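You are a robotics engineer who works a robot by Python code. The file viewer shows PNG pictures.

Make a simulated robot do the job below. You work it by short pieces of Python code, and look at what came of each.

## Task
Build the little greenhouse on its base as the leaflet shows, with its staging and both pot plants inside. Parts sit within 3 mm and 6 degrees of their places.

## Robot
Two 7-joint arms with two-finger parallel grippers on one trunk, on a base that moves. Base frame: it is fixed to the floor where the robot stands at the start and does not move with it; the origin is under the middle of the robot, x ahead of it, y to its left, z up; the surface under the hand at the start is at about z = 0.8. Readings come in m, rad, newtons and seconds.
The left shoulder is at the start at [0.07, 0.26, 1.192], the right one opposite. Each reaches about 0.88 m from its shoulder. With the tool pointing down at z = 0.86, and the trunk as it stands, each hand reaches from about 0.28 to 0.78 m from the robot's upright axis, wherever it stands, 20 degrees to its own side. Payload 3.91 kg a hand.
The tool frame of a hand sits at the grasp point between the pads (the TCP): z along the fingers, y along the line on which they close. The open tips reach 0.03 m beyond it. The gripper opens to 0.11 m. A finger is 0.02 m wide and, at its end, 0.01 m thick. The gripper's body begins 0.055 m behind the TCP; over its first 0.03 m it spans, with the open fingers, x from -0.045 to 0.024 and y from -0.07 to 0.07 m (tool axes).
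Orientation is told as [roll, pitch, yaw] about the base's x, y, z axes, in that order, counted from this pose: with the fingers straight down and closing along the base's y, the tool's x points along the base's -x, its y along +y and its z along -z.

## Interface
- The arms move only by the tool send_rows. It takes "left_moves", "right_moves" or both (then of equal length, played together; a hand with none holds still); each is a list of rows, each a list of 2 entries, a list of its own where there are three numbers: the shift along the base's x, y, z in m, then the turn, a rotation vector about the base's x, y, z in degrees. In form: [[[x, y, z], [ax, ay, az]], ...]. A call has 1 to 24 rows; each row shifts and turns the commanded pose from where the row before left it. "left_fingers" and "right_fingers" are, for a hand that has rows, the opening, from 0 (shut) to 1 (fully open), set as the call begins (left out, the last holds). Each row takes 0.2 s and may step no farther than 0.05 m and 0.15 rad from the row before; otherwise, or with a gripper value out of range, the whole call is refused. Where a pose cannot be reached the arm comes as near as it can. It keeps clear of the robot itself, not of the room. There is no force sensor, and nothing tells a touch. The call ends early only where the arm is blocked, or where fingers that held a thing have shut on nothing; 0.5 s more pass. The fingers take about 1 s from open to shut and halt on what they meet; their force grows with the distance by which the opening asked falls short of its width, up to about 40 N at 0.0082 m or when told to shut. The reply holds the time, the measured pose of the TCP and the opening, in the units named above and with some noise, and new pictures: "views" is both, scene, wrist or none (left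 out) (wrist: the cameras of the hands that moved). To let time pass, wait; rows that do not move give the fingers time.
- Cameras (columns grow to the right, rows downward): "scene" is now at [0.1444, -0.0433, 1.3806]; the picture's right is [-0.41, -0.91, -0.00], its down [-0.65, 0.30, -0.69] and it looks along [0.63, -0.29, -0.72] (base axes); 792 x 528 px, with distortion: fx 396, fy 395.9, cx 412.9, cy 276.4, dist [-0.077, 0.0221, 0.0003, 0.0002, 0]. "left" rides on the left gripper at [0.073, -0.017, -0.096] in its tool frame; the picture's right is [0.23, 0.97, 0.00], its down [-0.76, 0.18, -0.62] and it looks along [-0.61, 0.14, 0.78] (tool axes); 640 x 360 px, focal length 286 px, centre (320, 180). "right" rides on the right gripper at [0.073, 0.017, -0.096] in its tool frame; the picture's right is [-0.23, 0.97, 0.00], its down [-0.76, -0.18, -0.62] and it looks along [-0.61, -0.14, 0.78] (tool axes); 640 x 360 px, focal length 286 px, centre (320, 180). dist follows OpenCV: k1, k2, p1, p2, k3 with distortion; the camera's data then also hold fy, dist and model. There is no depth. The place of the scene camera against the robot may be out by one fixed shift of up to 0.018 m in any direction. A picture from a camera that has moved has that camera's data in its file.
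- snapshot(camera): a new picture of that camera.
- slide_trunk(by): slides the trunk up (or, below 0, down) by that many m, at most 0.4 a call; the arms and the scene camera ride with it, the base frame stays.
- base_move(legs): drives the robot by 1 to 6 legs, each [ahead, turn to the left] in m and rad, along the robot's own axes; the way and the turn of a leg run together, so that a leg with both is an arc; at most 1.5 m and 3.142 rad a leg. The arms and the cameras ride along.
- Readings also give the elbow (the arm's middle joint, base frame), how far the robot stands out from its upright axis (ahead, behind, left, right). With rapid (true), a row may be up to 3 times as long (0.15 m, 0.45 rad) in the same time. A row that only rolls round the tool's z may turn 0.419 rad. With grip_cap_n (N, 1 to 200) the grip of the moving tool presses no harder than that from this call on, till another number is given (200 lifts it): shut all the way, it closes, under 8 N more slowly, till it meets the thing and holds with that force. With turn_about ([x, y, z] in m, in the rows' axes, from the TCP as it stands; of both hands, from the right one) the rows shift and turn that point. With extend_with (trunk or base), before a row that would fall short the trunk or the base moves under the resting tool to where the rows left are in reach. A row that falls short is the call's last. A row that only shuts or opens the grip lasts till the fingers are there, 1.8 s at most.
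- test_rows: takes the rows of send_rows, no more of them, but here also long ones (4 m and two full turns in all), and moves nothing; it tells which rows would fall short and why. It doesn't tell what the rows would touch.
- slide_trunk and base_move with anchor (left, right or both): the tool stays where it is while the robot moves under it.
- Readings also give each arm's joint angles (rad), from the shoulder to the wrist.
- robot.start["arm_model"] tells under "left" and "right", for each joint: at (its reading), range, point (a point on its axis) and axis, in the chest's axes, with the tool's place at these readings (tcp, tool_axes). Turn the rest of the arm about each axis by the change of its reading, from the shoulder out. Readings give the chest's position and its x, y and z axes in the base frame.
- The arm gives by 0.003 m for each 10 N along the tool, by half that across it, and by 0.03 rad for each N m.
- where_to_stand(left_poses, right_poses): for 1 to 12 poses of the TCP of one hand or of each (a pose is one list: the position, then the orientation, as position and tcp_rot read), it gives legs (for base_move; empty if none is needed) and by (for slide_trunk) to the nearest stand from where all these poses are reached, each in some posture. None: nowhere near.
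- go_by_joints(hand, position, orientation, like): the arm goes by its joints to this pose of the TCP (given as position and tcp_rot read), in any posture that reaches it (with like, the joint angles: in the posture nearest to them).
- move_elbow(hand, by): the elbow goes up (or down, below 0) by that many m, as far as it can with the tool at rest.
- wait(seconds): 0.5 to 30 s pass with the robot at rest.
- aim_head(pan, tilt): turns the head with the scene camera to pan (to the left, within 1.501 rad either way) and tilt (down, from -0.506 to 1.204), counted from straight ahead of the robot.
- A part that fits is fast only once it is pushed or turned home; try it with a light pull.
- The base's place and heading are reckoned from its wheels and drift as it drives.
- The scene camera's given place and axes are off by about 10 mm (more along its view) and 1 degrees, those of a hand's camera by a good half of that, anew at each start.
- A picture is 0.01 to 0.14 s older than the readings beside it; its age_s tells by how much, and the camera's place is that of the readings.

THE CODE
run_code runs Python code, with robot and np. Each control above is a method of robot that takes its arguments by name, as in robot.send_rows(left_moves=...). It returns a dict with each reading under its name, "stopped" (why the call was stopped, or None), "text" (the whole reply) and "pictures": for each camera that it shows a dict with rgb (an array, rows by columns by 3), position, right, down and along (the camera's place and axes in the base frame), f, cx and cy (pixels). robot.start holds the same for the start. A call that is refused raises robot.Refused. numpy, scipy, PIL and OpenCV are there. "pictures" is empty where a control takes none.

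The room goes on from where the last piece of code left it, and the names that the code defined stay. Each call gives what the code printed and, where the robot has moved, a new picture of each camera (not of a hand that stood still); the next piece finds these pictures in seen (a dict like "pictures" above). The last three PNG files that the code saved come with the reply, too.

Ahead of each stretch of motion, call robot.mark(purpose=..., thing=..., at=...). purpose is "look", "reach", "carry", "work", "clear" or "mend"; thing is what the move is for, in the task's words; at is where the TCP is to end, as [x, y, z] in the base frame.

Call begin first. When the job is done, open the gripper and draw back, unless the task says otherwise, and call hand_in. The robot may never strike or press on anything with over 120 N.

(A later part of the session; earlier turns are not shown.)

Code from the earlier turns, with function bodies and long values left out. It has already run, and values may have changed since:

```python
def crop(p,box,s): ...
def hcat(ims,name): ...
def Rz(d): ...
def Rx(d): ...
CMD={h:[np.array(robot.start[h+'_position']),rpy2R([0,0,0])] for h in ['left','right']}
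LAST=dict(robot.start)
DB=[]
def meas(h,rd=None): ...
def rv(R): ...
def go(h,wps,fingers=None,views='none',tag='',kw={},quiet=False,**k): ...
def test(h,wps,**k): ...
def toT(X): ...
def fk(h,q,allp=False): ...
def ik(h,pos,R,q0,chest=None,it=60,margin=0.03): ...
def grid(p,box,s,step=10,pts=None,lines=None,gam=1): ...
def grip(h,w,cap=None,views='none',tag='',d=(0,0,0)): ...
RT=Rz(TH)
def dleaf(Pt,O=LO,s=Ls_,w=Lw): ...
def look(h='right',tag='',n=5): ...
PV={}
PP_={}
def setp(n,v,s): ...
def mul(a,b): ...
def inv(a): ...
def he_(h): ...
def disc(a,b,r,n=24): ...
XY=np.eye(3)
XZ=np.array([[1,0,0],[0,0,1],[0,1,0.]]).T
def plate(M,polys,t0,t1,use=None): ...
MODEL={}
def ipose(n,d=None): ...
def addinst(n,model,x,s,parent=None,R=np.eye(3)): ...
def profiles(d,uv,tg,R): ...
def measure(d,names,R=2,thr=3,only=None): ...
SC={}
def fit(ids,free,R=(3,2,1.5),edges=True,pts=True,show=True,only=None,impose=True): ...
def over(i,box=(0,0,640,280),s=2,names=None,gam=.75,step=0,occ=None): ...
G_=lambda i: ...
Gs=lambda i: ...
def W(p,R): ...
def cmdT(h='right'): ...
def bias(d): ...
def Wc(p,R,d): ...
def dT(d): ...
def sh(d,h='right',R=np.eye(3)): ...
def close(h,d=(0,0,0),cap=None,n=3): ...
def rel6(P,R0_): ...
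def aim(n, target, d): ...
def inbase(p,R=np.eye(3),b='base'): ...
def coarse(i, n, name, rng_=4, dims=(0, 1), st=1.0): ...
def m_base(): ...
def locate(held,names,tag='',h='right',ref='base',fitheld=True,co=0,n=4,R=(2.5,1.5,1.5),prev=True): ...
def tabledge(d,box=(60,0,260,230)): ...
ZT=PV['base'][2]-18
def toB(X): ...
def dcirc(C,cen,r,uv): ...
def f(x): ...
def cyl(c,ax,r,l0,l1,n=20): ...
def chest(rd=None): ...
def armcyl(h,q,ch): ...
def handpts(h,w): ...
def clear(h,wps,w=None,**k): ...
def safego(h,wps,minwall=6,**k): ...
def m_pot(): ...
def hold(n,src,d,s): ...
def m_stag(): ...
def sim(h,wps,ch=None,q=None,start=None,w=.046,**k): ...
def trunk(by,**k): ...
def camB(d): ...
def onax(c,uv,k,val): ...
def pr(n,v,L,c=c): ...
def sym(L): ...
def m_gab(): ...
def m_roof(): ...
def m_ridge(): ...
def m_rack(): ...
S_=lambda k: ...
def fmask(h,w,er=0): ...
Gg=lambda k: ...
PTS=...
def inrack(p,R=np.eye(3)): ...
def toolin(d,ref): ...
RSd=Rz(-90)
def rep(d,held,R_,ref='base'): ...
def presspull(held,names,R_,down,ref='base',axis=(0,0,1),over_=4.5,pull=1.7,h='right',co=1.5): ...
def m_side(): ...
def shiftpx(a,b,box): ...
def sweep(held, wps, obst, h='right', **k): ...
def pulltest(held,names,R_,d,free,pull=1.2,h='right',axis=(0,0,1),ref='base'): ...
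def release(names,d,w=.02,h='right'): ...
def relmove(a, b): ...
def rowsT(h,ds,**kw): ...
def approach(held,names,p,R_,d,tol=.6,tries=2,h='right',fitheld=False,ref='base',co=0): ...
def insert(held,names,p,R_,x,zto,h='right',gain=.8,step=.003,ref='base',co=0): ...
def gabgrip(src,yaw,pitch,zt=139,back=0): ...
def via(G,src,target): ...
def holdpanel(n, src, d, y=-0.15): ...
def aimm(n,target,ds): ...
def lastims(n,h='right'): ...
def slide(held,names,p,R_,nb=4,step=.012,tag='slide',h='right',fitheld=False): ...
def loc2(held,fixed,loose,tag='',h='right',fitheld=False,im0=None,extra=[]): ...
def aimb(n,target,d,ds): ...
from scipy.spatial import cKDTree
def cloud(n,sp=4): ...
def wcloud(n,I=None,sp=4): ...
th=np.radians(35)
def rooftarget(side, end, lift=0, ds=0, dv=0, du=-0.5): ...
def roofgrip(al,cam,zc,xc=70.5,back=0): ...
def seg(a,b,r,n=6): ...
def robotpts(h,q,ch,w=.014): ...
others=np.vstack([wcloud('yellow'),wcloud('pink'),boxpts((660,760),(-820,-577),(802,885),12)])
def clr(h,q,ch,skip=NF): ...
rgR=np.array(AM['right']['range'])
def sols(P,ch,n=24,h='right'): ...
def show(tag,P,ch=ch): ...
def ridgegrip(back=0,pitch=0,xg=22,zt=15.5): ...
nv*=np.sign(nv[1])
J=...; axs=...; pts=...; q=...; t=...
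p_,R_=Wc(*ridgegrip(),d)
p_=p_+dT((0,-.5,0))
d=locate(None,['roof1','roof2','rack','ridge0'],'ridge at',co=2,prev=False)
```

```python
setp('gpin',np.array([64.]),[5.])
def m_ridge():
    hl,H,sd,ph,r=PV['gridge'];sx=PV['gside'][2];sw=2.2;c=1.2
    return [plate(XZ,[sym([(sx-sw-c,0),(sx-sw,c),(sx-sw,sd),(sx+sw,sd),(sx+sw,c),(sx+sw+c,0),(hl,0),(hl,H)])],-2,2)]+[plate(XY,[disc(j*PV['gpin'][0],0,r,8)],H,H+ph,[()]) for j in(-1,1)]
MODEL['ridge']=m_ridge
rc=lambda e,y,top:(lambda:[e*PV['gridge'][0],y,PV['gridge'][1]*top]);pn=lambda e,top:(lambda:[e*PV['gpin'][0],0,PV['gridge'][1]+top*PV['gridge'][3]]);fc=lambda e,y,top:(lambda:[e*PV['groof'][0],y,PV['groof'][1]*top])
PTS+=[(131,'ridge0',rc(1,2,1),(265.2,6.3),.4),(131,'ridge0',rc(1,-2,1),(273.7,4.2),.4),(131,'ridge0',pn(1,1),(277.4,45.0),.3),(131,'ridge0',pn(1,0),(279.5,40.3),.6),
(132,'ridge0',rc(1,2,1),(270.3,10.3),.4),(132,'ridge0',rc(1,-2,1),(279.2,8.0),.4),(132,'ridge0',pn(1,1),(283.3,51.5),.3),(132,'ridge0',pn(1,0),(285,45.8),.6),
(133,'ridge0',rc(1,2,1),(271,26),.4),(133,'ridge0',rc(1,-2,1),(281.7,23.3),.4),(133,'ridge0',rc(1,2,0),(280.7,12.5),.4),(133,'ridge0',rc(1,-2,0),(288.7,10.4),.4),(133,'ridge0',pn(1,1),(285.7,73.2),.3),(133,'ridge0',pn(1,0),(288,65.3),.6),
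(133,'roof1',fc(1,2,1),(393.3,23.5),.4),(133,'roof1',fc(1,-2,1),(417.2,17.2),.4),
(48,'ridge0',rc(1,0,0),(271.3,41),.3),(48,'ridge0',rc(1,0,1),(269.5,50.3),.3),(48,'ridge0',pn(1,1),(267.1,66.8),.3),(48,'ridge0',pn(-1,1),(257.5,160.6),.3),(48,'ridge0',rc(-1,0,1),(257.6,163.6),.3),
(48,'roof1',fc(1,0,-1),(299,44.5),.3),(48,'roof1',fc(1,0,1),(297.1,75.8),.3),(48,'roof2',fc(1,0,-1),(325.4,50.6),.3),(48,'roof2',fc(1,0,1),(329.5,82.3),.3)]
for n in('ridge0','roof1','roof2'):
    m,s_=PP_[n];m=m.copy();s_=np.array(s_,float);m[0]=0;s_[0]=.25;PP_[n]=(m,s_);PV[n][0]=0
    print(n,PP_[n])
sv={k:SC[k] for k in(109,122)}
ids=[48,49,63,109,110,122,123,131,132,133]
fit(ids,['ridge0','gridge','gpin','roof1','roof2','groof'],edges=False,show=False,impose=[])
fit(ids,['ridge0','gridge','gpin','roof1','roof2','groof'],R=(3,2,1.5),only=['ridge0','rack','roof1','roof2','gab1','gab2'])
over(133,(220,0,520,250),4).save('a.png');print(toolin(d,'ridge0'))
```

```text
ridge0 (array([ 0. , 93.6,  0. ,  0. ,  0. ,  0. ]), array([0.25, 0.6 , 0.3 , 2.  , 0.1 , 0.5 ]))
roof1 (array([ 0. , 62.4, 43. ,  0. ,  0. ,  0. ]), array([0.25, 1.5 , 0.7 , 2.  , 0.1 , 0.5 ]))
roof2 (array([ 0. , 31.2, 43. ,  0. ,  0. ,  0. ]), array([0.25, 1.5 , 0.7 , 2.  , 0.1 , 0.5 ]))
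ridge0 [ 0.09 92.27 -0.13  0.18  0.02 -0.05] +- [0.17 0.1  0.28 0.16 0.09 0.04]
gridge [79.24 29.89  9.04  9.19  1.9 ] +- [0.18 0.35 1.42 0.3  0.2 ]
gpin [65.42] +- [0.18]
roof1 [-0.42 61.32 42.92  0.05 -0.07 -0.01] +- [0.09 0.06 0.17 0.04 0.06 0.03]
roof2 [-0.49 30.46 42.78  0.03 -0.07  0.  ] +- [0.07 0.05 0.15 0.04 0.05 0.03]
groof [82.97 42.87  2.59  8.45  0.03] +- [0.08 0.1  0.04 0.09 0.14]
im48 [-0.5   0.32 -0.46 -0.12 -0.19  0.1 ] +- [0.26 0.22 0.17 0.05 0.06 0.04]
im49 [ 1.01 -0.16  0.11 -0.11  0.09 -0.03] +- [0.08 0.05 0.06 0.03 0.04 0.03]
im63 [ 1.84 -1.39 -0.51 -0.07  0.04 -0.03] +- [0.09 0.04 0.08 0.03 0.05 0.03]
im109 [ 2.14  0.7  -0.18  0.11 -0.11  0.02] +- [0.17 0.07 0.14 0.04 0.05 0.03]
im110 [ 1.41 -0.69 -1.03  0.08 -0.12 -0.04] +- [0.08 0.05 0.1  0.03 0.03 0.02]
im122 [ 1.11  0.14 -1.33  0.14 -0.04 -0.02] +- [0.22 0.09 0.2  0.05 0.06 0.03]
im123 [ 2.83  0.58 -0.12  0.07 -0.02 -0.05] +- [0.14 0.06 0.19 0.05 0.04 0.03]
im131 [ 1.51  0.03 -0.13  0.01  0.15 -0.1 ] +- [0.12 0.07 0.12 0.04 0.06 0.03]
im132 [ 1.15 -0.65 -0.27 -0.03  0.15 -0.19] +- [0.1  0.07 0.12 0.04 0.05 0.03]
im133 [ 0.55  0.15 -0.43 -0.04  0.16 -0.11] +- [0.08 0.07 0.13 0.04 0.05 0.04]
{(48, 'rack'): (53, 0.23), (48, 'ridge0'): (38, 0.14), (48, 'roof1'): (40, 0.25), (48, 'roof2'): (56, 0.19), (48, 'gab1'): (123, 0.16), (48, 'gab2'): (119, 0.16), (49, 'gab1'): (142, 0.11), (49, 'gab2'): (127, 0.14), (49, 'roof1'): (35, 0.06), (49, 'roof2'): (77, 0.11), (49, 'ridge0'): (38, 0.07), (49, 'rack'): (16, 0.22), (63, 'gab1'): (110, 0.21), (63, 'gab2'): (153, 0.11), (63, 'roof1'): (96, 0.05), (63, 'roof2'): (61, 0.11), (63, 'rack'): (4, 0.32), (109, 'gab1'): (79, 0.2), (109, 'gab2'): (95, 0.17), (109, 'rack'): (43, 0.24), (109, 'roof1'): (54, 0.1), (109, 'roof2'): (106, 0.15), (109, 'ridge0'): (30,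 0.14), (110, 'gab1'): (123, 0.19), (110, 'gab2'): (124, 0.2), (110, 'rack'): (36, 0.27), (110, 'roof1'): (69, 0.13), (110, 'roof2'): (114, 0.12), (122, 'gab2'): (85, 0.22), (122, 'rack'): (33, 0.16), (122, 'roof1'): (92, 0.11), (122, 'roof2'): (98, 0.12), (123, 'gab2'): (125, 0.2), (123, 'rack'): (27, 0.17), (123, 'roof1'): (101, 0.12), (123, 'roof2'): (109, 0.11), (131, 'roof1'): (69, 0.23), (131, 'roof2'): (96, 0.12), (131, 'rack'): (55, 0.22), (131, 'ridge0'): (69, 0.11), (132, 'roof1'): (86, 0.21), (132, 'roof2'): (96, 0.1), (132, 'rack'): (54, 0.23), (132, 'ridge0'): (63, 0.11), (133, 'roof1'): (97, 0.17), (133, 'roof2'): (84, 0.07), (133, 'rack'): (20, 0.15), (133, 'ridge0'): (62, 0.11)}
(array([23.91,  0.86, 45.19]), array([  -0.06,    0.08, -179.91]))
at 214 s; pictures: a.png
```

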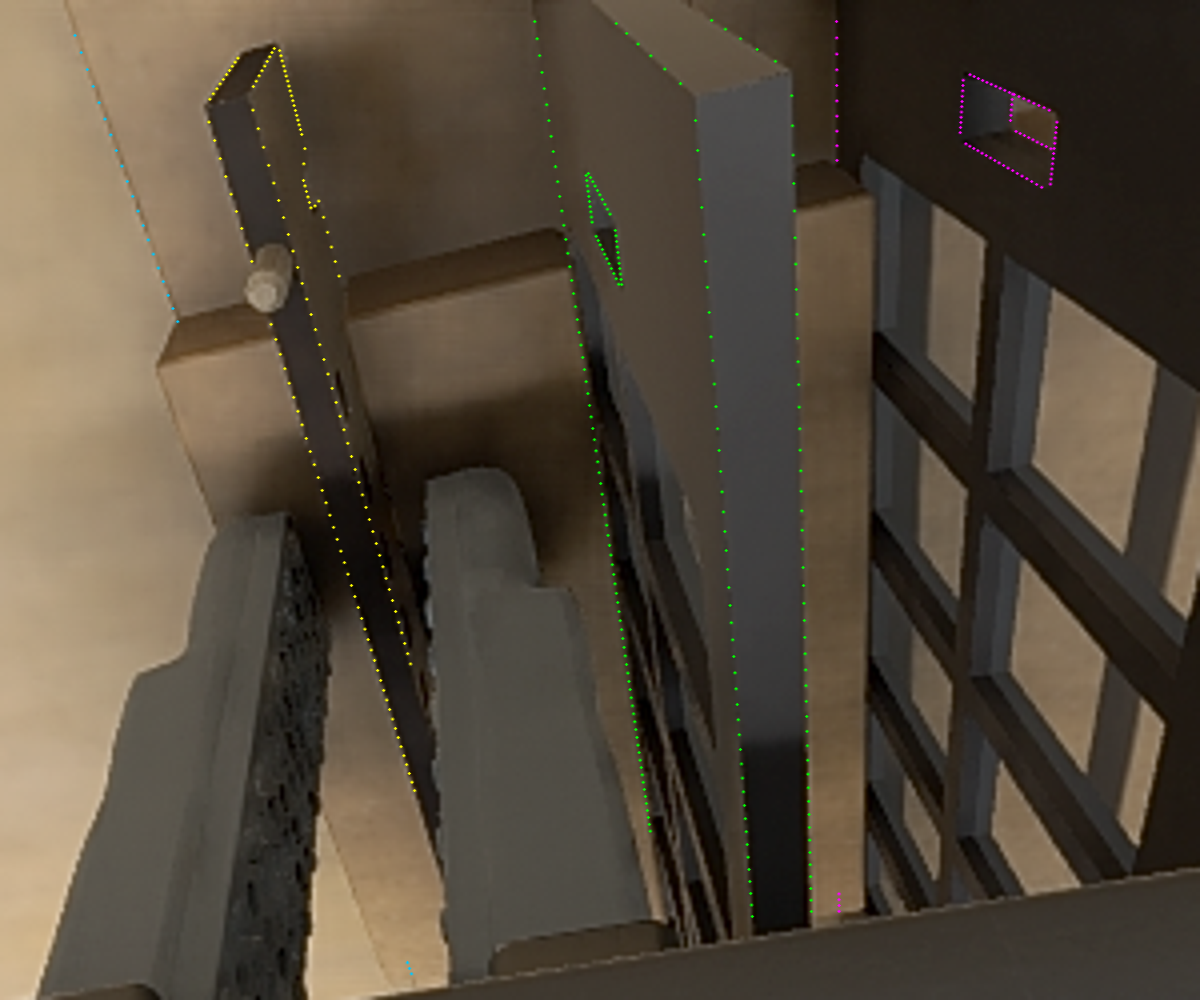

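```python
PV['gside'][2]=65.62
fit(ids,['ridge0','gridge','gpin','roof1','roof2','groof'],R=(2,1.5),only=['ridge0','rack','roof1','roof2','gab1','gab2'],show=False);print([PV[n].round(2) for n in['ridge0','gridge','gpin','roof1','roof2','groof']])
d0=d;close('right',cap=40)
d=locate(None,['roof1','roof2','rack'],'ridge grip');print(toolin(d,'ridge0'))
holdpanel('ridgeH','ridge0',d0,y=-.2);print(PV['ridgeH'].round(2));SC[d['id']]+=['ridgeH'];fit([d['id']],['ridgeH'],R=(2.5,2,1.5))
I=ipose('ridge0');ZR=151-8.7
tg=[(I[0]+[0,1,30],I[1]),(I[0]+[10,6,112],I[1]),(np.array([700,-385,1000.]),Rz(-50)@I[1]),inbase([-12,4,190],Rz(-87))]
w2=[aim('ridgeH',t,d) for t in tg]+[aimb('ridgeH',inbase([-.8,0,167],RSd),d,[DB[k] for k in(87,88,89,93)])]
sweep('ridgeH',w2,['roof1','roof2','pink','sideN','gabP','gabD'],blend=.02);clear('right',w2,blend=.02);test('right',w2,blend=.02);
```

```text
[array([ 0.07, 92.25, -0.13,  0.21,  0.03, -0.04]), array([79.18, 29.93,  9.26,  9.2 ,  1.9 ]), array([65.37]), array([-0.14, 61.25, 42.98,  0.04, -0.07, -0.  ]), array([-0.18, 30.41, 42.85,  0.03, -0.06,  0.01]), array([82.62, 42.87,  2.59,  8.44,  0.02])]
right pos [ 0.4273 -0.464   0.849 ] rpy [ -0.3  -0.2 160.7] open 0.0028 err mm [ 0.  -2.6  2.2] deg [0.2  0.06 0.17] t 214.9
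134 right cam-cmd [-0.91 -4.03  1.35] [0.15 0.16 0.19] cam-meas [-0.93 -1.41 -0.85]
tool [ 552.05 -307.95  849.5 ] bias [ 2.04 -3.1   2.71] im [ 1.2  -0.62  0.5   0.03  0.14 -0.11]
(array([24.25, -0.08, 45.23]), array([  -0.07,   -0.36, -179.9 ]))
[-23.94  -0.2   45.2    0.05   0.     0.1 ]
ridgeH [-24.08  -0.05  45.23   0.09   0.02   0.12] +- [0.1  0.13 0.29 0.11 0.1  0.1 ]
im134 [ 1.2  -0.62  0.5   0.03  0.14 -0.11] +- [0.04 0.03 0.05 0.03 0.04 0.03]
{(134, 'roof1'): (101, 0.18), (134, 'roof2'): (84, 0.07), (134, 'rack'): (20, 0.09), (134, 'ridgeH'): (38, 0.16)}
roof1 min 13 at 0% [13 20 39 48 65 84 99 99 99 99 99]
roof2 min 15 at 0% [15 50 65 60 71 90 99 99 99 99 99]
pink min 99 at 0% [99 99 99 99 99 99 99 99 99 99 99]
sideN min 57 at 77% [99 99 99 99 99 88 73 61 57 60 58]
gabP min 5 at 100% [99 99 99 99 99 79 72 70 57 42  5]
gabD min 5 at 100% [99 99 99 99 99 99 99 85 55 33  5]
clear: wall 46 (end 46) leaflet 146 rightwall 237 table 15 ikerr 0.0 q [ 1.44  0.61 -1.8   1.73 -1.29 -0.15  1.36]
17 every row is in reach
at 215 s; pictures: scene, right
```

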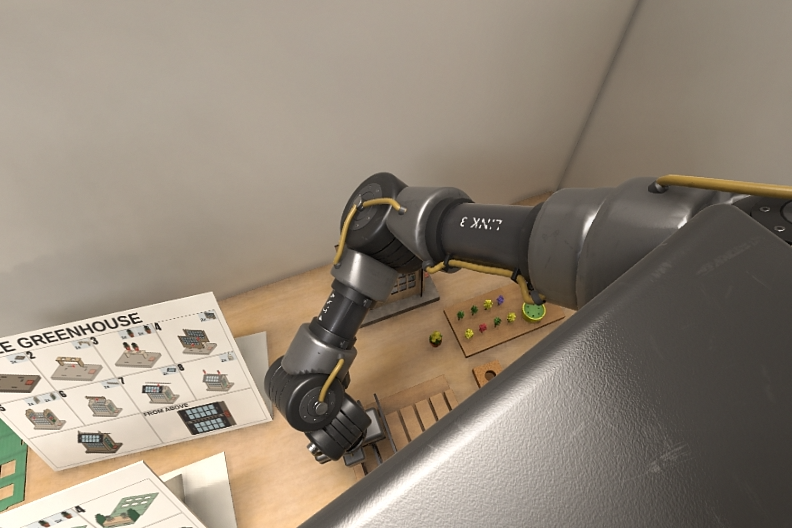

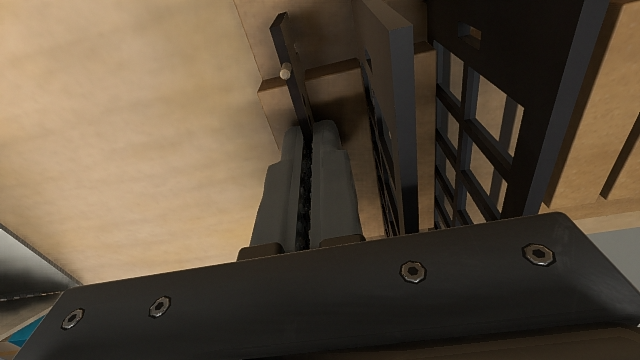

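```python
robot.mark(purpose='carry',thing='ridge',at=[float(x) for x in aim('ridgeH',inbase([0,0,ZR],RSd),d)[0]])
w2[1]=aim('ridgeH',(I[0]+[25,5,112],I[1]),d)
safego('right',w2,blend=.02,step=.03,fingers=0)
FX=['gabD','gabP','sideF','sideN','stag']
d=loc2('ridgeH',FX,[],'ridge pre-place',fitheld=True,im0=[.8,.3,-.3,-.03,-.05,.05],extra=['red','purple']);x=rep(d,'ridgeH',RSd)
over(d['id'],(100,0,560,260),3).save('a.png')
```

```text
clear: wall 46 (end 46) leaflet 146 rightwall 237 table 15 ikerr 0.0 q [ 1.44  0.61 -1.8   1.73 -1.29 -0.15  1.36]
17 every row is in reach
right pos [ 0.6472 -0.7369  1.0338] rpy [-0.1  0.2 70.1] open 0.0027 err mm [ 0.8 -0.3  2.3] deg [-0.12 -0.12  0.06] t 219.7
q [1.532, 0.588, -1.963, 1.742, -1.171, -0.101, 1.395] chest z 1.4191
135 right cam-cmd [ 0.3  -1.19 -0.2 ] [-0.13 -0.04  0.15] cam-meas [-0.51 -0.91 -2.54]
tool [ 845.02 -497.72 1033.66] bias [0.9  0.16 2.2 ] im [ 0.04  0.17 -0.14  0.06 -0.36  0.04]
-> ridgeH in base [ -0.91   0.4  167.97  -0.05  -0.35  -0.1 ]
at 220 s; pictures: scene, right, a.png
```

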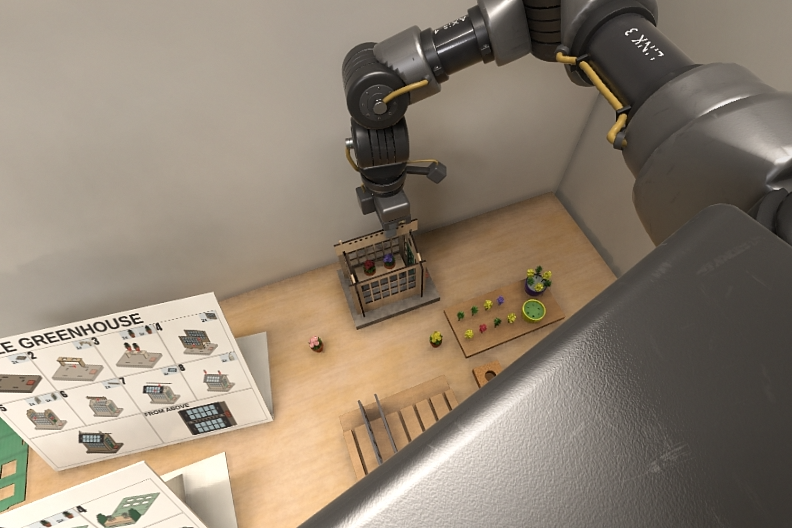

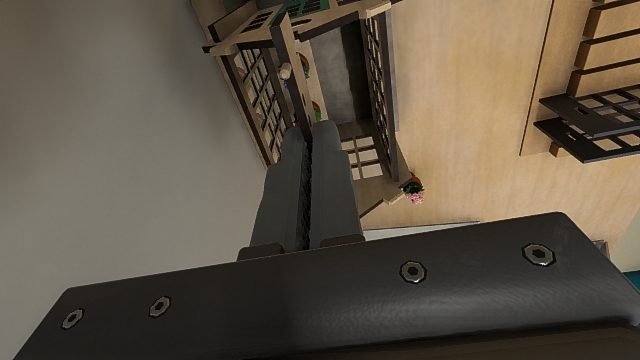

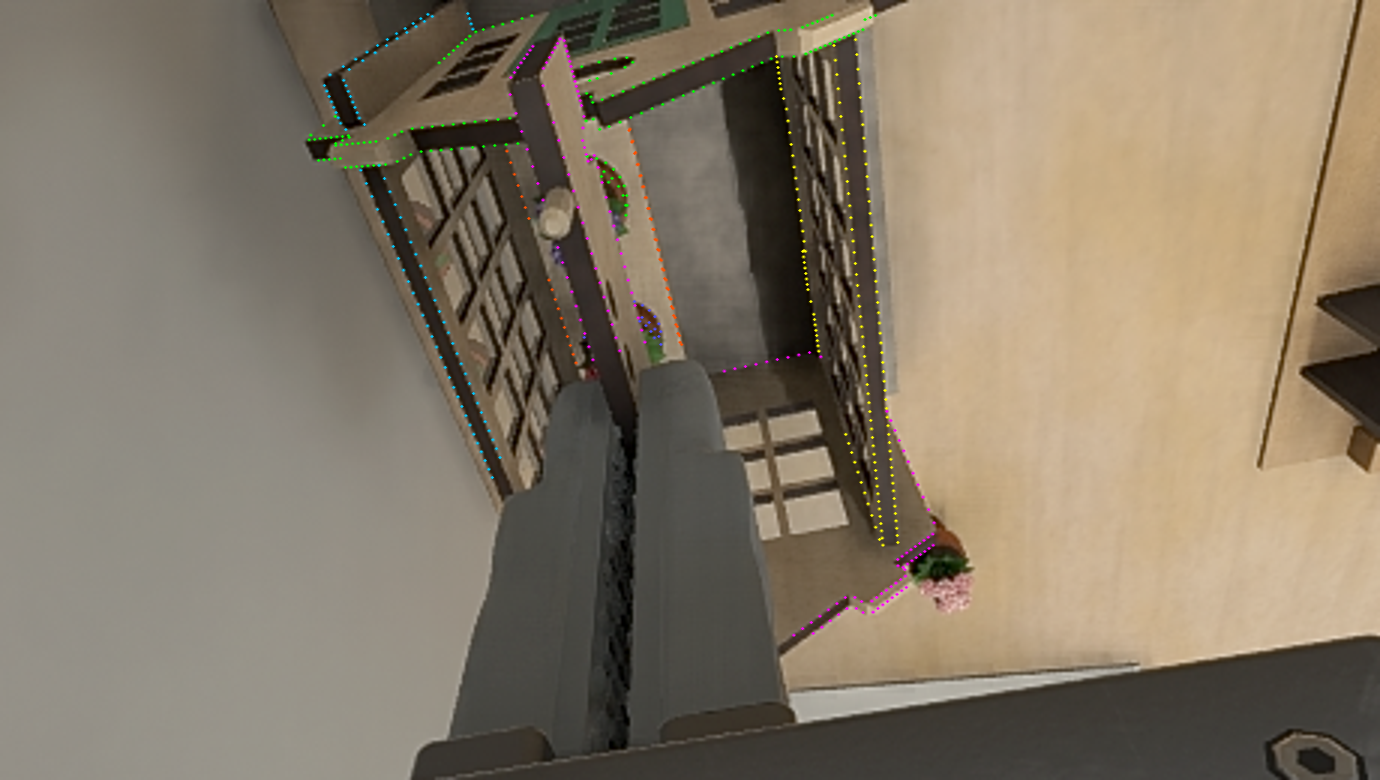

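```python
i=d['id']
fit([125,126,127,130,i],['sideF','sideN','gabD','gabP'],R=(2,1.5),only=['stag','sideF','sideN','gabD','gabP'])
def ridgeerr(d):
    Rr=ipose('ridgeH',d);B=inv(ipose('base'));o=[]
    for n,e in(('gabD',1),('gabP',-1)):
        a=mul(B,mul(ipose(n),(np.array([0,0,158.]),np.eye(3))))[0];b=mul(B,mul(Rr,(np.array([e*65.62,0,0]),np.eye(3))))[0];o.append(b-a);print(n,a.round(2),'ridge slot',b.round(2))
    return np.array(o)
ridgeerr(d)
```

```text
sideF [47.77  0.04  0.02 -0.    0.08 -0.19] +- [0.07 0.14 0.1  0.05 0.05 0.05]
sideN [-48.06  -0.    -0.04   0.     0.12  -0.13] +- [0.08 0.14 0.1  0.05 0.05 0.05]
gabD [ -0.32 -65.94   0.45   0.03  -0.12  -0.01] +- [0.12 0.12 0.19 0.06 0.07 0.05]
gabP [ 0.28 66.04  0.08  0.1  -0.31 -0.  ] +- [0.22 0.14 0.31 0.07 0.11 0.07]
im125 [ 1.55 -0.49 -0.59 -0.02  0.16  0.04] +- [0.25 0.32 0.29 0.07 0.06 0.05]
im126 [ 0.78  0.32 -0.05  0.03  0.15  0.04] +- [0.25 0.31 0.28 0.07 0.06 0.05]
im127 [ 1.77 -0.1   0.52 -0.    0.14 -0.07] +- [0.19 0.24 0.25 0.07 0.06 0.05]
im130 [ 0.49  0.74  0.39  0.08 -0.32  0.12] +- [0.13 0.15 0.18 0.06 0.05 0.04]
im135 [ 0.5   0.27 -0.14  0.05 -0.23  0.1 ] +- [0.17 0.19 0.21 0.06 0.06 0.05]
{(125, 'stag'): (56, 0.13), (125, 'sideF'): (82, 0.19), (125, 'sideN'): (77, 0.06), (125, 'gabD'): (137, 0.16), (126, 'stag'): (58, 0.14), (126, 'gabD'): (128, 0.16), (126, 'sideF'): (85, 0.17), (126, 'sideN'): (77, 0.09), (127, 'stag'): (67, 0.26), (127, 'gabD'): (132, 0.2), (127, 'sideF'): (100, 0.12), (127, 'sideN'): (80, 0.11), (130, 'stag'): (70, 0.26), (130, 'gabD'): (134, 0.2), (130, 'sideF'): (102, 0.14), (130, 'sideN'): (107, 0.11), (130, 'gabP'): (123, 0.15), (135, 'gabD'): (98, 0.13), (135, 'gabP'): (52, 0.16), (135, 'sideF'): (55, 0.14), (135, 'sideN'): (94, 0.14), (135, 'stag'): (38, 0.16)}
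gabD [ -0.65 -66.02 158.45] ridge slot [ -0.63 -65.12 168.03]
gabP [ -0.57  65.76 158.08] ridge slot [ -0.53  66.12 167.87]
at 220 s; pictures: none, as the robot has not moved
```

```python
robot.mark(purpose='work',thing='ridge',at=[float(x) for x in aim('ridgeH',inbase([0,0,ZR],RSd),d)[0]])
rowsT('right',[(0,-.5,-3.5),(0,0,-3.5),(0,0,-2.5),(0,0,-2.5)])
d=loc2('ridgeH',FX,[],'ridge part',extra=['red','purple']);x=rep(d,'ridgeH',RSd);e=ridgeerr(d)
```

```text
right pos [ 0.6456 -0.7381  1.0208] rpy [-0.1  0.2 70.1] open 0.0027 err mm [-0.6 -1.   1.3] deg [-0.12 -0.12  0.06] t 221.0
136 right cam-cmd [ 0.87 -1.72  1.36] [-0.07 -0.04  0.14] cam-meas [ 1.5  -0.72  0.02]
tool [ 844.71 -498.82 1020.8 ] bias [ 0.58 -0.43  1.34] im [ 0.87  0.71  0.    0.05 -0.19  0.09]
-> ridgeH in base [ -1.36  -0.69 155.1   -0.04  -0.17  -0.06]
gabD [ -0.65 -66.02 158.45] ridge slot [ -1.43 -66.31 155.15]
gabP [ -0.57  65.76 158.08] ridge slot [ -1.29  64.93 155.06]
at 221 s; pictures: scene, right
```

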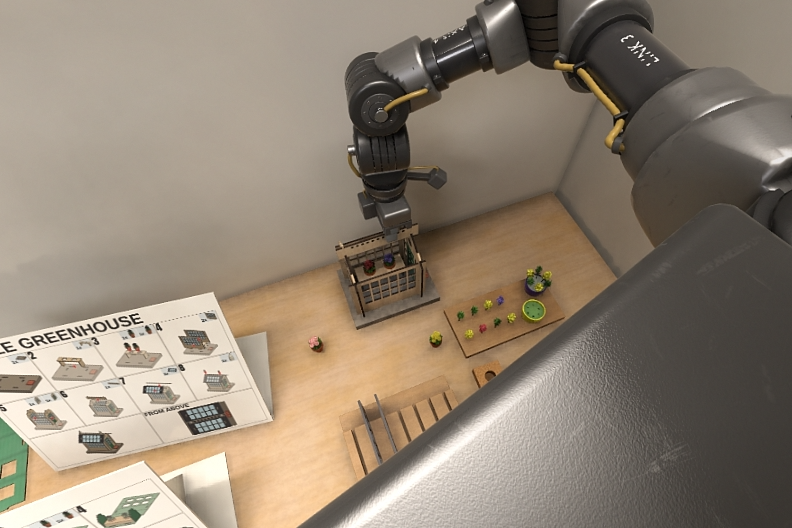

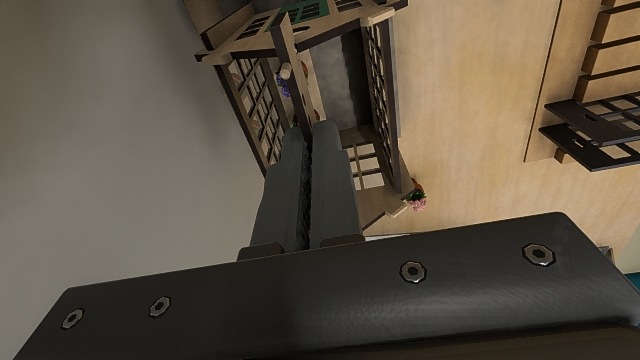

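```python
rowsT('right',[(.5,.35,-1),(0,0,-2),(0,0,-2.5),(0,0,-2.5)])
d=loc2('ridgeH',FX,[],'ridge cross',extra=['red','purple']);x=rep(d,'ridgeH',RSd);e=ridgeerr(d)
if x[2]<148.5 and bias(d)[0][2]<3:
    rowsT('right',[(0,0,-3),(0,0,-3),(0,0,-(x[2]-142+4.5-6)),(0,0,0)])
    dp=loc2('ridgeH',FX,[],'ridge press',extra=['red','purple']);x=rep(dp,'ridgeH',RSd);e=ridgeerr(dp)
    over(dp['id'],(100,0,560,260),3).save('a.png')
```

```text
right pos [ 0.6467 -0.7389  1.0156] rpy [-0.1  0.2 70.1] open 0.0027 err mm [-0.1 -2.   4.1] deg [-0.12 -0.12  0.06] t 222.2
137 right cam-cmd [ 1.04 -1.39  0.62] [-0.11 -0.04  0.1 ] cam-meas [ 1.15  0.59 -3.52]
tool [ 845.45 -498.39 1014.51] bias [ 0.83 -0.36  3.05] im [ 0.32  1.55 -1.09  0.07 -0.19  0.11]
-> ridgeH in base [ -0.62  -0.24 148.81  -0.04  -0.18  -0.06]
gabD [ -0.65 -66.02 158.45] ridge slot [ -0.69 -65.86 148.86]
gabP [ -0.57  65.76 158.08] ridge slot [ -0.55  65.38 148.77]
at 222 s; pictures: scene, right
```

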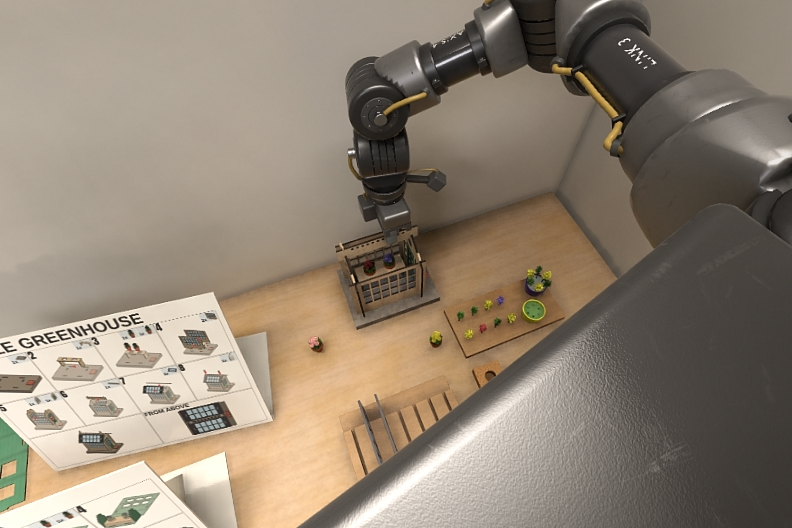

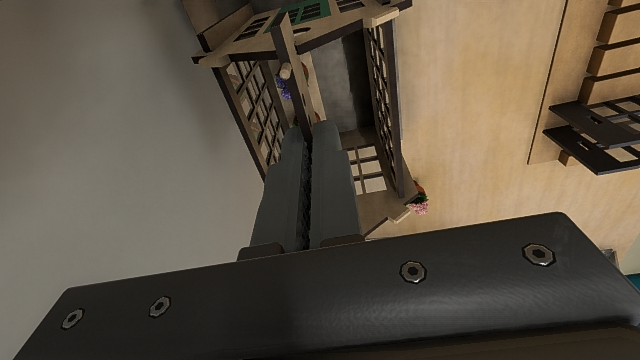

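```python
rowsT('right',[(0,0,-2.5),(0,0,-2.5),(0,0,-2.5),(0,0,-2),(0,0,0)])
dp=loc2('ridgeH',FX,[],'ridge press',extra=['red','purple']);x=rep(dp,'ridgeH',RSd);e=ridgeerr(dp)
print([shiftpx(d,dp,b) for b in[(280,62,294,80)]])
over(dp['id'],(100,0,560,260),3).save('a.png')
```

```text
right pos [ 0.6474 -0.7371  1.0083] rpy [-0.2 -0.1 70.1] open 0.0027 err mm [ 0.6 -0.2  6.3] deg [ 0.14 -0.4   0.06] t 223.3
138 right cam-cmd [ 0.47 -0.89  5.61] [ 0.13 -0.36  0.09] cam-meas [-0.11 -0.71 -0.73]
tool [ 845.62 -498.84 1008.28] bias [ 1.   -0.81  6.32] im [ 0.39 -0.82 -0.02  0.44 -0.21  0.1 ]
-> ridgeH in base [ -0.28  -0.11 142.89   0.68  -0.37  -0.07]
gabD [ -0.65 -66.02 158.45] ridge slot [ -0.36 -65.73 142.11]
gabP [ -0.57  65.76 158.08] ridge slot [ -0.2   65.5  143.67]
[(0.0, -0.125, 0.99)]
at 223 s; pictures: scene, right, a.png
```

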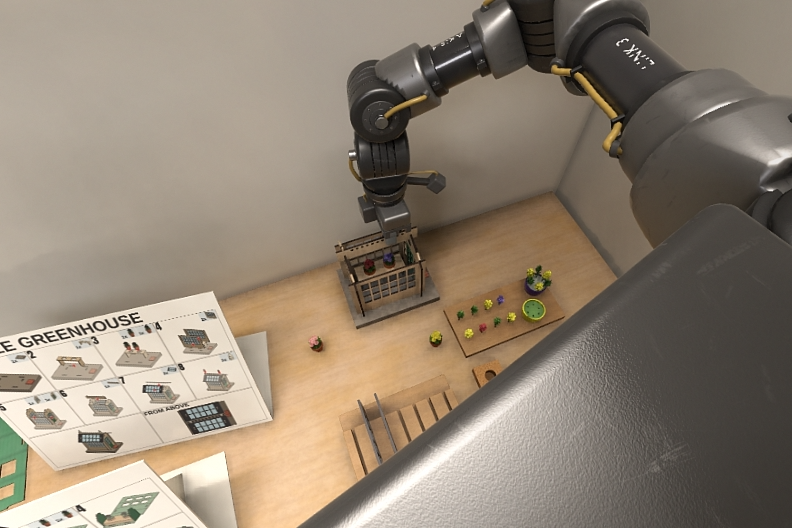

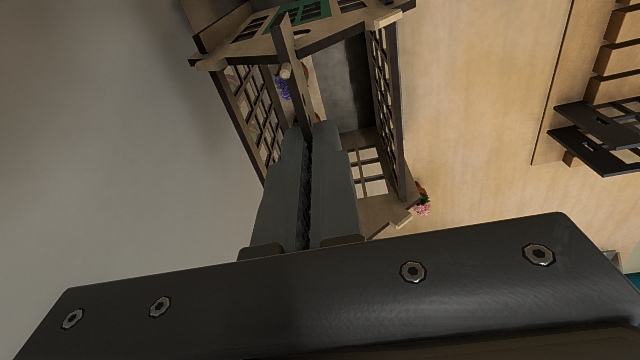

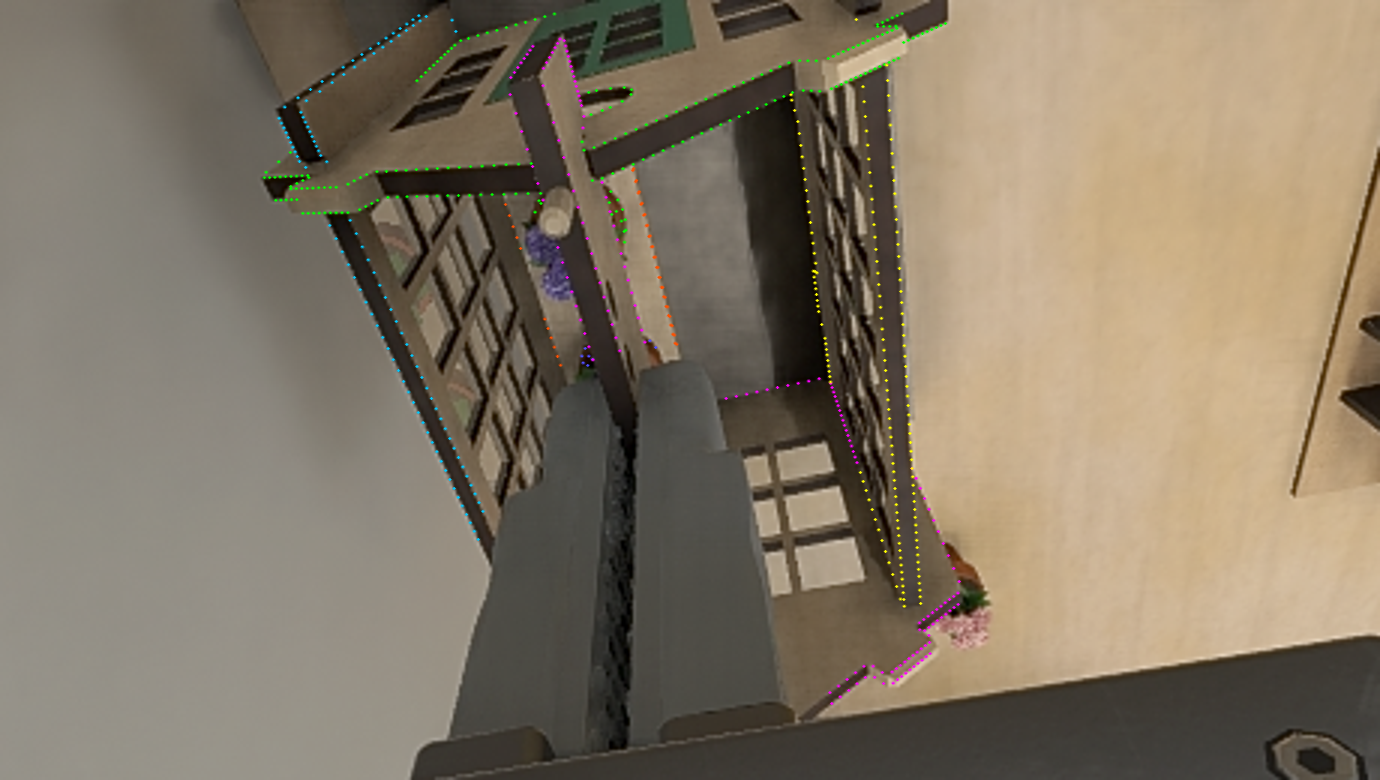

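```python
svg={n:PV[n].copy() for n in('gabD','gabP','sideF','sideN')}
i=dp['id'];PV['im%d'%i]=np.array([.4,.3,-.2,.05,-.2,.1]);SC[i]=FX+['red','purple','base','ridgeH']
fit([i],['gabD','gabP'],R=(3,2.5,2,1.5),only=FX);rep(dp,'ridgeH',RSd);ridgeerr(dp)
s=look('scene','ridge view',8);crop(s['rgb'],(325,205,435,290),11).save('b.png')
```

```text
gabD [ -0.07 -65.91  -0.57  -0.35  -0.19  -0.02] +- [0.35 0.17 0.46 0.09 0.15 0.06]
gabP [ 0.24 65.7   0.25 -0.12 -0.17 -0.03] +- [0.25 0.27 0.52 0.19 0.13 0.19]
im138 [ 0.46  0.04  0.09  0.17 -0.15  0.07] +- [0.07 0.15 0.1  0.08 0.04 0.04]
{(138, 'gabD'): (133, 0.16), (138, 'gabP'): (54, 0.11), (138, 'sideF'): (74, 0.17), (138, 'sideN'): (90, 0.12), (138, 'stag'): (31, 0.26)}
-> ridgeH in base [ -0.26   0.54 142.88   0.4   -0.33  -0.1 ]
gabD [ -0.59 -64.93 157.42] ridge slot [ -0.38 -65.08 142.42]
gabP [ -0.23  66.02 158.25] ridge slot [ -0.15  66.16 143.34]
at 223 s; pictures: b.png
```

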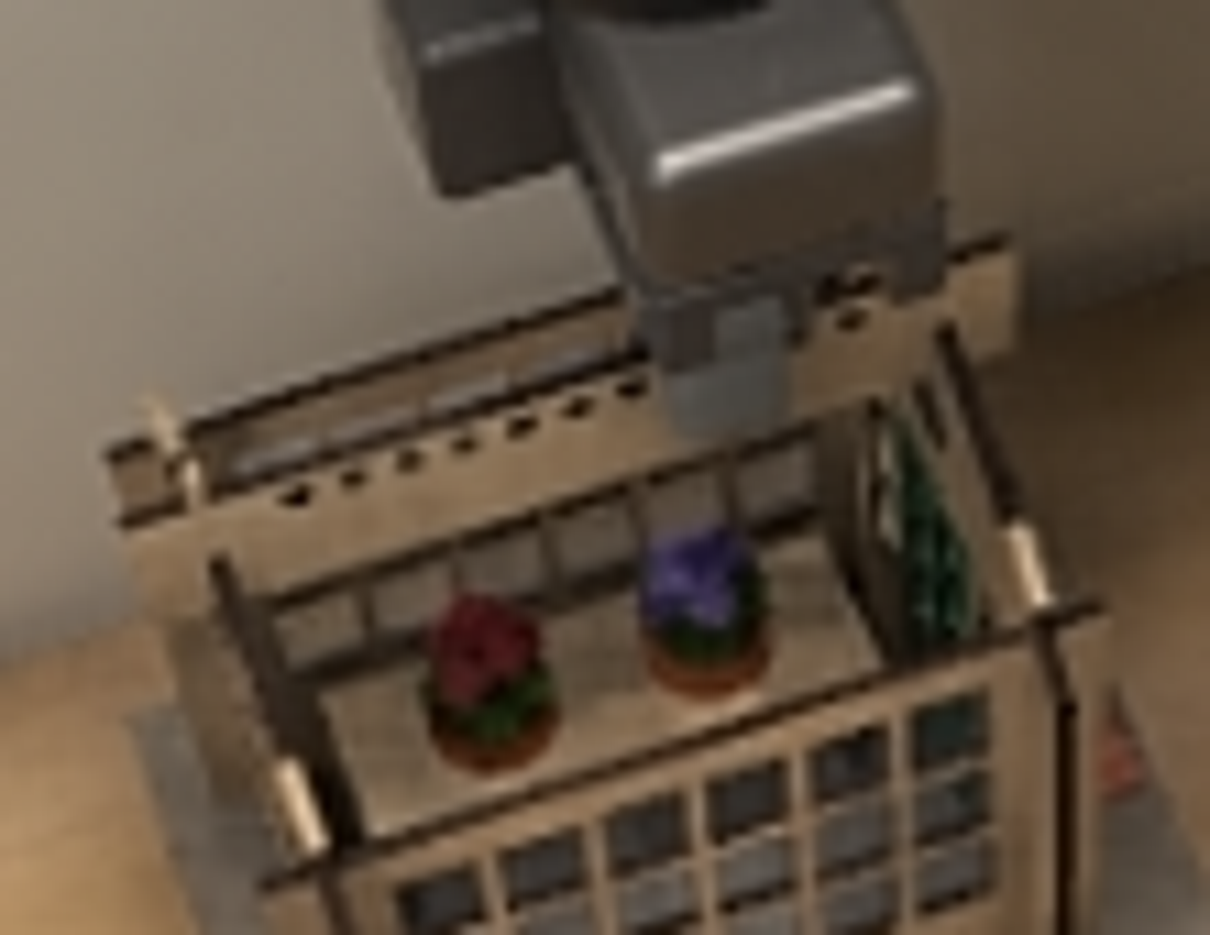

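```python
for n in svg:PV[n]=svg[n].copy()
robot.mark(purpose='clear',thing='ridge',at=[float(x) for x in CMD['right'][0]+[0,0,.004]])
rowsT('right',[(0,-.1,1.8),(0,-.1,1.8)])
grip('right',.016)
addinst('ridge','ridge',np.array([-.5,0,142.8,0,0,0.]),[.5,.4,.6,.2,.6,.15],'base',RSd)
d=loc2(None,FX,['gabD','gabP','ridge'],'ridge released',extra=['red','purple'],im0=[.4,.3,-.2,.05,-.2,.1])
fit([125,126,127,130,135,d['id']],['sideF','sideN','gabD','gabP','ridge'],R=(2,1.5),only=['stag','sideF','sideN','gabD','gabP','ridge'])
over(d['id'],(100,0,560,260),3).save('a.png')
```

```text
right pos [ 0.6476 -0.7375  1.0084] rpy [ 0.2 -0.1 70.1] open 0.0027 err mm [ 0.8 -0.4  2.8] deg [ 0.23 -0.    0.06] t 223.9
right pos [ 0.6472 -0.7386  1.0084] rpy [ 0.2 -0.1 70.1] open 0.0157 err mm [ 0.4 -1.5  2.8] deg [ 0.23 -0.    0.06] t 224.7
140 right cam-cmd [ 1.41 -0.6   0.48] [ 0.27 -0.11  0.18] cam-meas [ 0.96  0.88 -2.36]
tool [ 845.96 -498.39 1007.41] bias [ 1.34 -0.16  1.85] im [ 0.45  1.12 -0.99  0.18 -0.28  0.1 ] ('gabD', [-0.09, -65.89, -0.62, -0.16, -0.25, 0.01]) ('gabP', [0.33, 65.7, 0.33, 0.01, -0.28, -0.04]) ('ridge', [-0.62, -0.05, 142.53, 0.03, -0.14, -0.12])
sideF [47.77 -0.07  0.07  0.    0.12 -0.16] +- [0.07 0.11 0.1  0.04 0.05 0.04]
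sideN [-48.04  -0.02  -0.04   0.01   0.16  -0.15] +- [0.07 0.13 0.1  0.05 0.05 0.05]
gabD [ -0.31 -66.03   0.42  -0.05  -0.08   0.02] +- [0.11 0.11 0.16 0.05 0.06 0.04]
gabP [ 0.35 66.02  0.25  0.13 -0.28 -0.02] +- [0.17 0.13 0.23 0.07 0.09 0.06]
ridge [ -0.45  -0.22 142.53   0.05  -0.06  -0.11] +- [0.14 0.16 0.55 0.18 0.14 0.08]
im125 [ 1.76 -0.27 -0.78 -0.07  0.21  0.05] +- [0.24 0.31 0.28 0.07 0.05 0.05]
im126 [ 0.98  0.57 -0.16 -0.02  0.19  0.04] +- [0.23 0.3  0.27 0.07 0.05 0.05]
im127 [ 1.96  0.12  0.38 -0.06  0.18 -0.06] +- [0.18 0.23 0.24 0.07 0.05 0.05]
im130 [ 0.62  0.67  0.34  0.1  -0.3   0.09] +- [0.12 0.15 0.17 0.06 0.05 0.04]
im135 [ 0.72  0.41 -0.08 -0.   -0.17  0.1 ] +- [0.16 0.16 0.19 0.06 0.06 0.05]
im140 [ 0.66  0.9  -0.93  0.22 -0.21  0.1 ] +- [0.13 0.14 0.17 0.05 0.06 0.04]
{(125, 'stag'): (56, 0.16), (125, 'sideF'): (83, 0.15), (125, 'sideN'): (78, 0.05), (125, 'gabD'): (134, 0.16), (126, 'stag'): (58, 0.16), (126, 'gabD'): (127, 0.17), (126, 'sideF'): (85, 0.19), (126, 'sideN'): (78, 0.09), (127, 'stag'): (67, 0.29), (127, 'gabD'): (132, 0.21), (127, 'sideF'): (102, 0.14), (127, 'sideN'): (80, 0.11), (130, 'stag'): (70, 0.21), (130, 'gabD'): (133, 0.28), (130, 'sideF'): (103, 0.13), (130, 'sideN'): (107, 0.11), (130, 'gabP'): (123, 0.16), (135, 'gabD'): (98, 0.12), (135, 'gabP'): (51, 0.15), (135, 'sideF'): (63, 0.13), (135, 'sideN'): (94, 0.14), (135, 'stag'): (38, 0.14), (140, 'gabD'): (139, 0.19), (140, 'gabP'): (49, 0.11), (140, 'sideF'): (69, 0.14), (140, 'sideN'): (101, 0.14), (140, 'stag'): (29, 0.23), (140, 'ridge'): (80, 0.12)}
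at 225 s; pictures: scene, right, a.png
```

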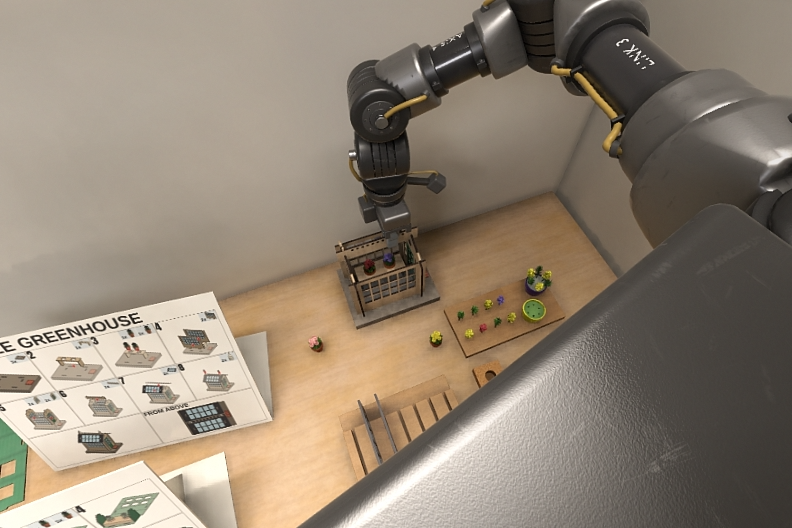

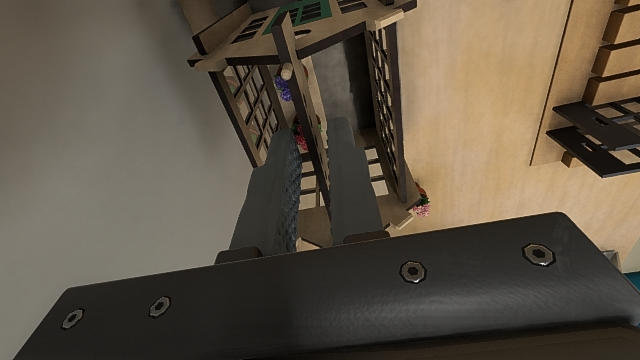

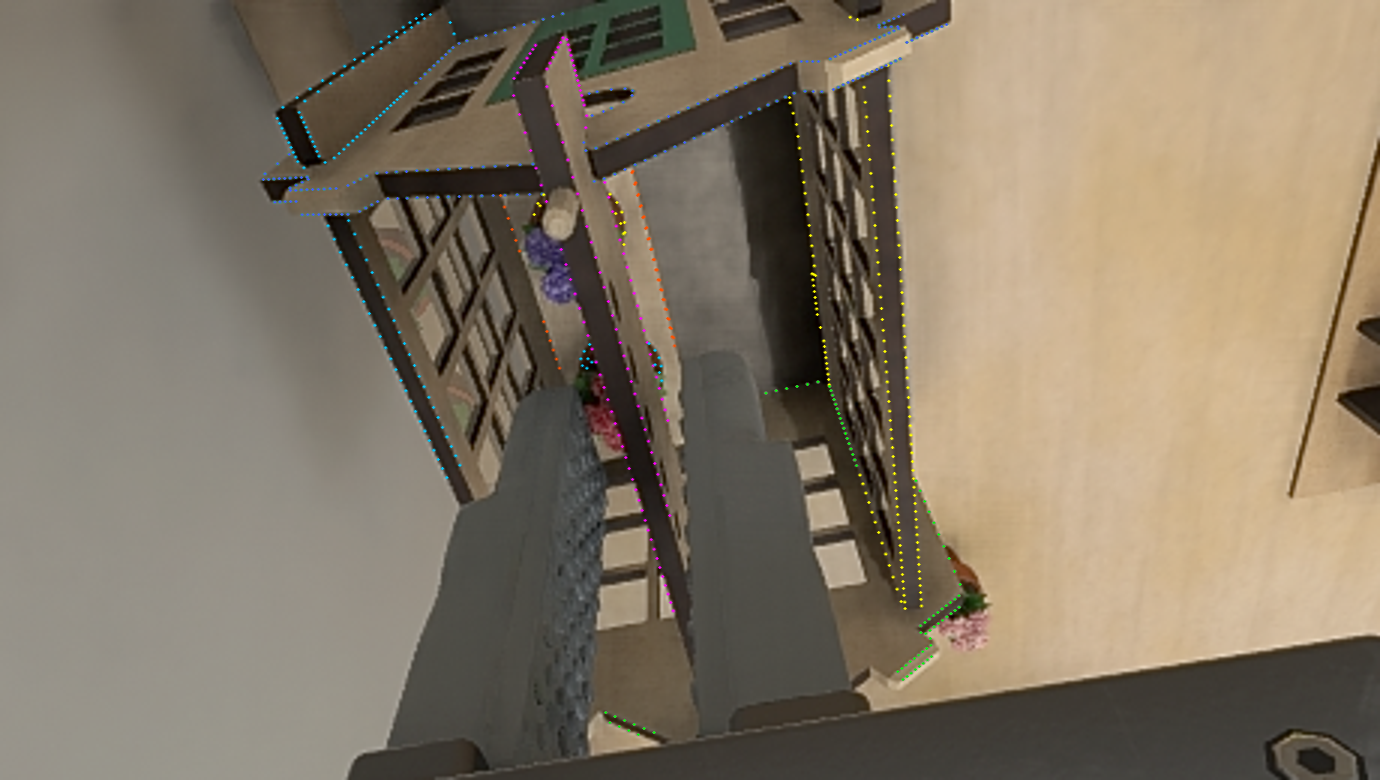

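```python
house=np.vstack([wcloud(n) for n in('base','sideF','sideN','gabD','gabP','ridge')]);KH=cKDTree(np.vstack([house,others]));OB=np.vstack([house,others])
APX=PV['ggab'][1]+PV['ggab'][0]*np.tan(th)+.2
def sdcyl(X,p,a,r,l0,l1):
    d_=X-p;t_=d_@a;rr=np.linalg.norm(d_-np.outer(t_,a),axis=1)-r;tt=np.maximum(l0-t_,t_-l1);return (np.hypot(np.maximum(rr,0),np.maximum(tt,0))+np.minimum(np.maximum(rr,tt),0)).min()
def sdbox(X,P,lo,hi):
    Y=(X-P[0])@P[1];e=np.maximum(np.array(lo)-Y,Y-np.array(hi));return (np.linalg.norm(np.maximum(e,0),axis=1)+np.minimum(e.max(1),0)).min()
def armT(h,q,ch):
    t,R,pts,axs=fk(h,q,True);M=RT.T@ch[1];o=toT(ch[0])*1000;return (M@t*1000+o,M@R),pts@M.T*1000+o,axs@M.T
def dists(h,q,ch,X,w=14):
    Tl,P,A=armT(h,q,ch);z=Tl[1][:,2];u=lambda a,b:((b-a)/np.linalg.norm(b-a),np.linalg.norm(b-a));C=mul(Tl,he_(h))
    f=min(min(sdbox(X,Tl,(-10,min(s_*w/2,s_*(w/2+t_)),z0),(10,max(s_*w/2,s_*(w/2+t_)),z1)) for t_,z0,z1 in((11.5,8,30),(15.5,-56,8))) for s_ in(1,-1))
    return dict(fing=f,body=min(sdbox(X,Tl,(-24,-54.5,-110),(24,54.5,-55)),sdbox(X,Tl,(-45,-30,-110),(-24,30,-62))),cam=sdbox(X,C,(-22,-16,-28),(22,16,3)),j7=sdcyl(X,Tl[0],z,38,-165,-110),
      j6=min(sdcyl(X,P[5],A[5],37,-41,41),sdcyl(X,P[5],A[5],10,-52,52)),j5=min(sdcyl(X,P[4],A[4],38,-43,43),sdcyl(X,P[4],A[4],10,-55,55),sdcyl(X,P[4],u(P[4],P[5])[0],36,0,78)),
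      fore=min(sdcyl(X,P[3],u(P[3],P[4])[0],45,0,u(P[3],P[4])[1]-30),sdcyl(X,P[3],A[3],52,-58,58),sdcyl(X,P[2],u(P[2],P[3])[0],58,0,260)))
def walld(h,q,ch):
    P=robotpts(h,q,ch);return dict(wall=112-toB(P)[:,0].max(),right=P[:,1].min()+1010,leaf=1000*dleaf(P/1000),table=P[:,2].min()-ZT,marg=100*np.minimum(q-rgR[:,0],rgR[:,1]-q).min())
fmt=lambda D:' '.join('%s %.0f'%kv for kv in D.items())
def leaned(n,deg): return mul(ipose(n),mul((np.array([0,0,-37.]),Rx(-deg)),(np.array([0,0,37.]),np.eye(3))))
ch=chest()
for al in(56,60,64,68):
  for zc in(12,20):
    g=roofgrip(al,-1,zc);o=[]
    for ln in(0,4):
        q,e=ik('right',*W(*mul(leaned('roof1',ln),g)),[1.07,-.04,-2.18,.91,-1.13,.85,-.37],ch);D=dists('right',q,ch,OB);o.append((round(min(D.values())),min(D,key=D.get),round(e*1000,1)))
    q2,e=ik('right',*W(*mul(rooftarget(-1,-1),g)),[1.04,.82,-2.17,1.01,.45,1.31,2.04],ch)
    print(al,zc,'pick',o,q.round(2),'| place',fmt(walld('right',q2,ch)),'fing %.1f'%dists('right',q2,ch,OB)['fing'],q2.round(2))
```

```text
56 12 pick [(11, 'j6', np.float64(0.1)), (19, 'j6', np.float64(0.0))] [ 1.04 -0.15 -2.33  0.73 -1.14  1.   -0.39] | place wall 1 right 153 leaf 360 table 129 marg 28 fing 2.0 [ 1.11  0.78 -2.29  1.    0.43  1.32  2.02]
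56 20 pick [(15, 'j6', np.float64(0.0)), (24, 'j6', np.float64(0.2))] [ 1.06 -0.13 -2.28  0.79 -1.15  0.96 -0.37] | place wall -6 right 155 leaf 360 table 133 marg 29 fing 2.0 [ 1.11  0.78 -2.28  0.98  0.42  1.34  2.03]
60 12 pick [(2, 'j6', np.float64(0.0)), (9, 'j6', np.float64(0.1))] [ 1.01 -0.23 -2.52  0.59 -1.08  1.24 -0.41] | place wall 11 right 144 leaf 360 table 125 marg 35 fing 2.0 [ 1.05  0.81 -2.22  1.01  0.45  1.3   2.03]
60 20 pick [(8, 'j6', np.float64(0.0)), (14, 'j6', np.float64(0.1))] [ 1.03 -0.2  -2.46  0.64 -1.12  1.19 -0.42] | place wall 4 right 146 leaf 360 table 130 marg 36 fing 2.0 [ 1.06  0.81 -2.2   1.    0.44  1.32  2.04]
64 12 pick [(-1, 'j6', np.float64(3.0)), (4, 'j6', np.float64(10.4))] [ 1.   -0.22 -2.54  0.58 -1.04  1.32 -0.38] | place wall 22 right 137 leaf 360 table 121 marg 43 fing 2.0 [ 1.    0.83 -2.14  1.02  0.46  1.29  2.03]
64 20 pick [(0, 'j6', np.float64(0.2)), (8, 'j6', np.float64(4.5))] [ 1.05 -0.18 -2.54  0.71 -0.89  1.28 -0.23] | place wall 16 right 138 leaf 360 table 126 marg 44 fing 2.0 [ 1.    0.83 -2.13  1.01  0.46  1.3   2.04]
68 12 pick [(-5, 'j6', np.float64(17.5)), (1, 'j6', np.float64(22.1))] [ 0.99 -0.21 -2.54  0.57 -1.01  1.39 -0.36] | place wall 33 right 130 leaf 360 table 118 marg 51 fing 2.0 [ 0.93  0.85 -2.05  1.03  0.48  1.27  2.04]
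68 20 pick [(-4, 'j6', np.float64(13.4)), (2, 'j6', np.float64(18.2))] [ 1.01 -0.21 -2.54  0.59 -1.03  1.39 -0.37] | place wall 27 right 132 leaf 360 table 122 marg 52 fing 2.0 [ 0.94  0.85 -2.05  1.02  0.48  1.28  2.05]
at 225 s; pictures: none, as the robot has not moved
```

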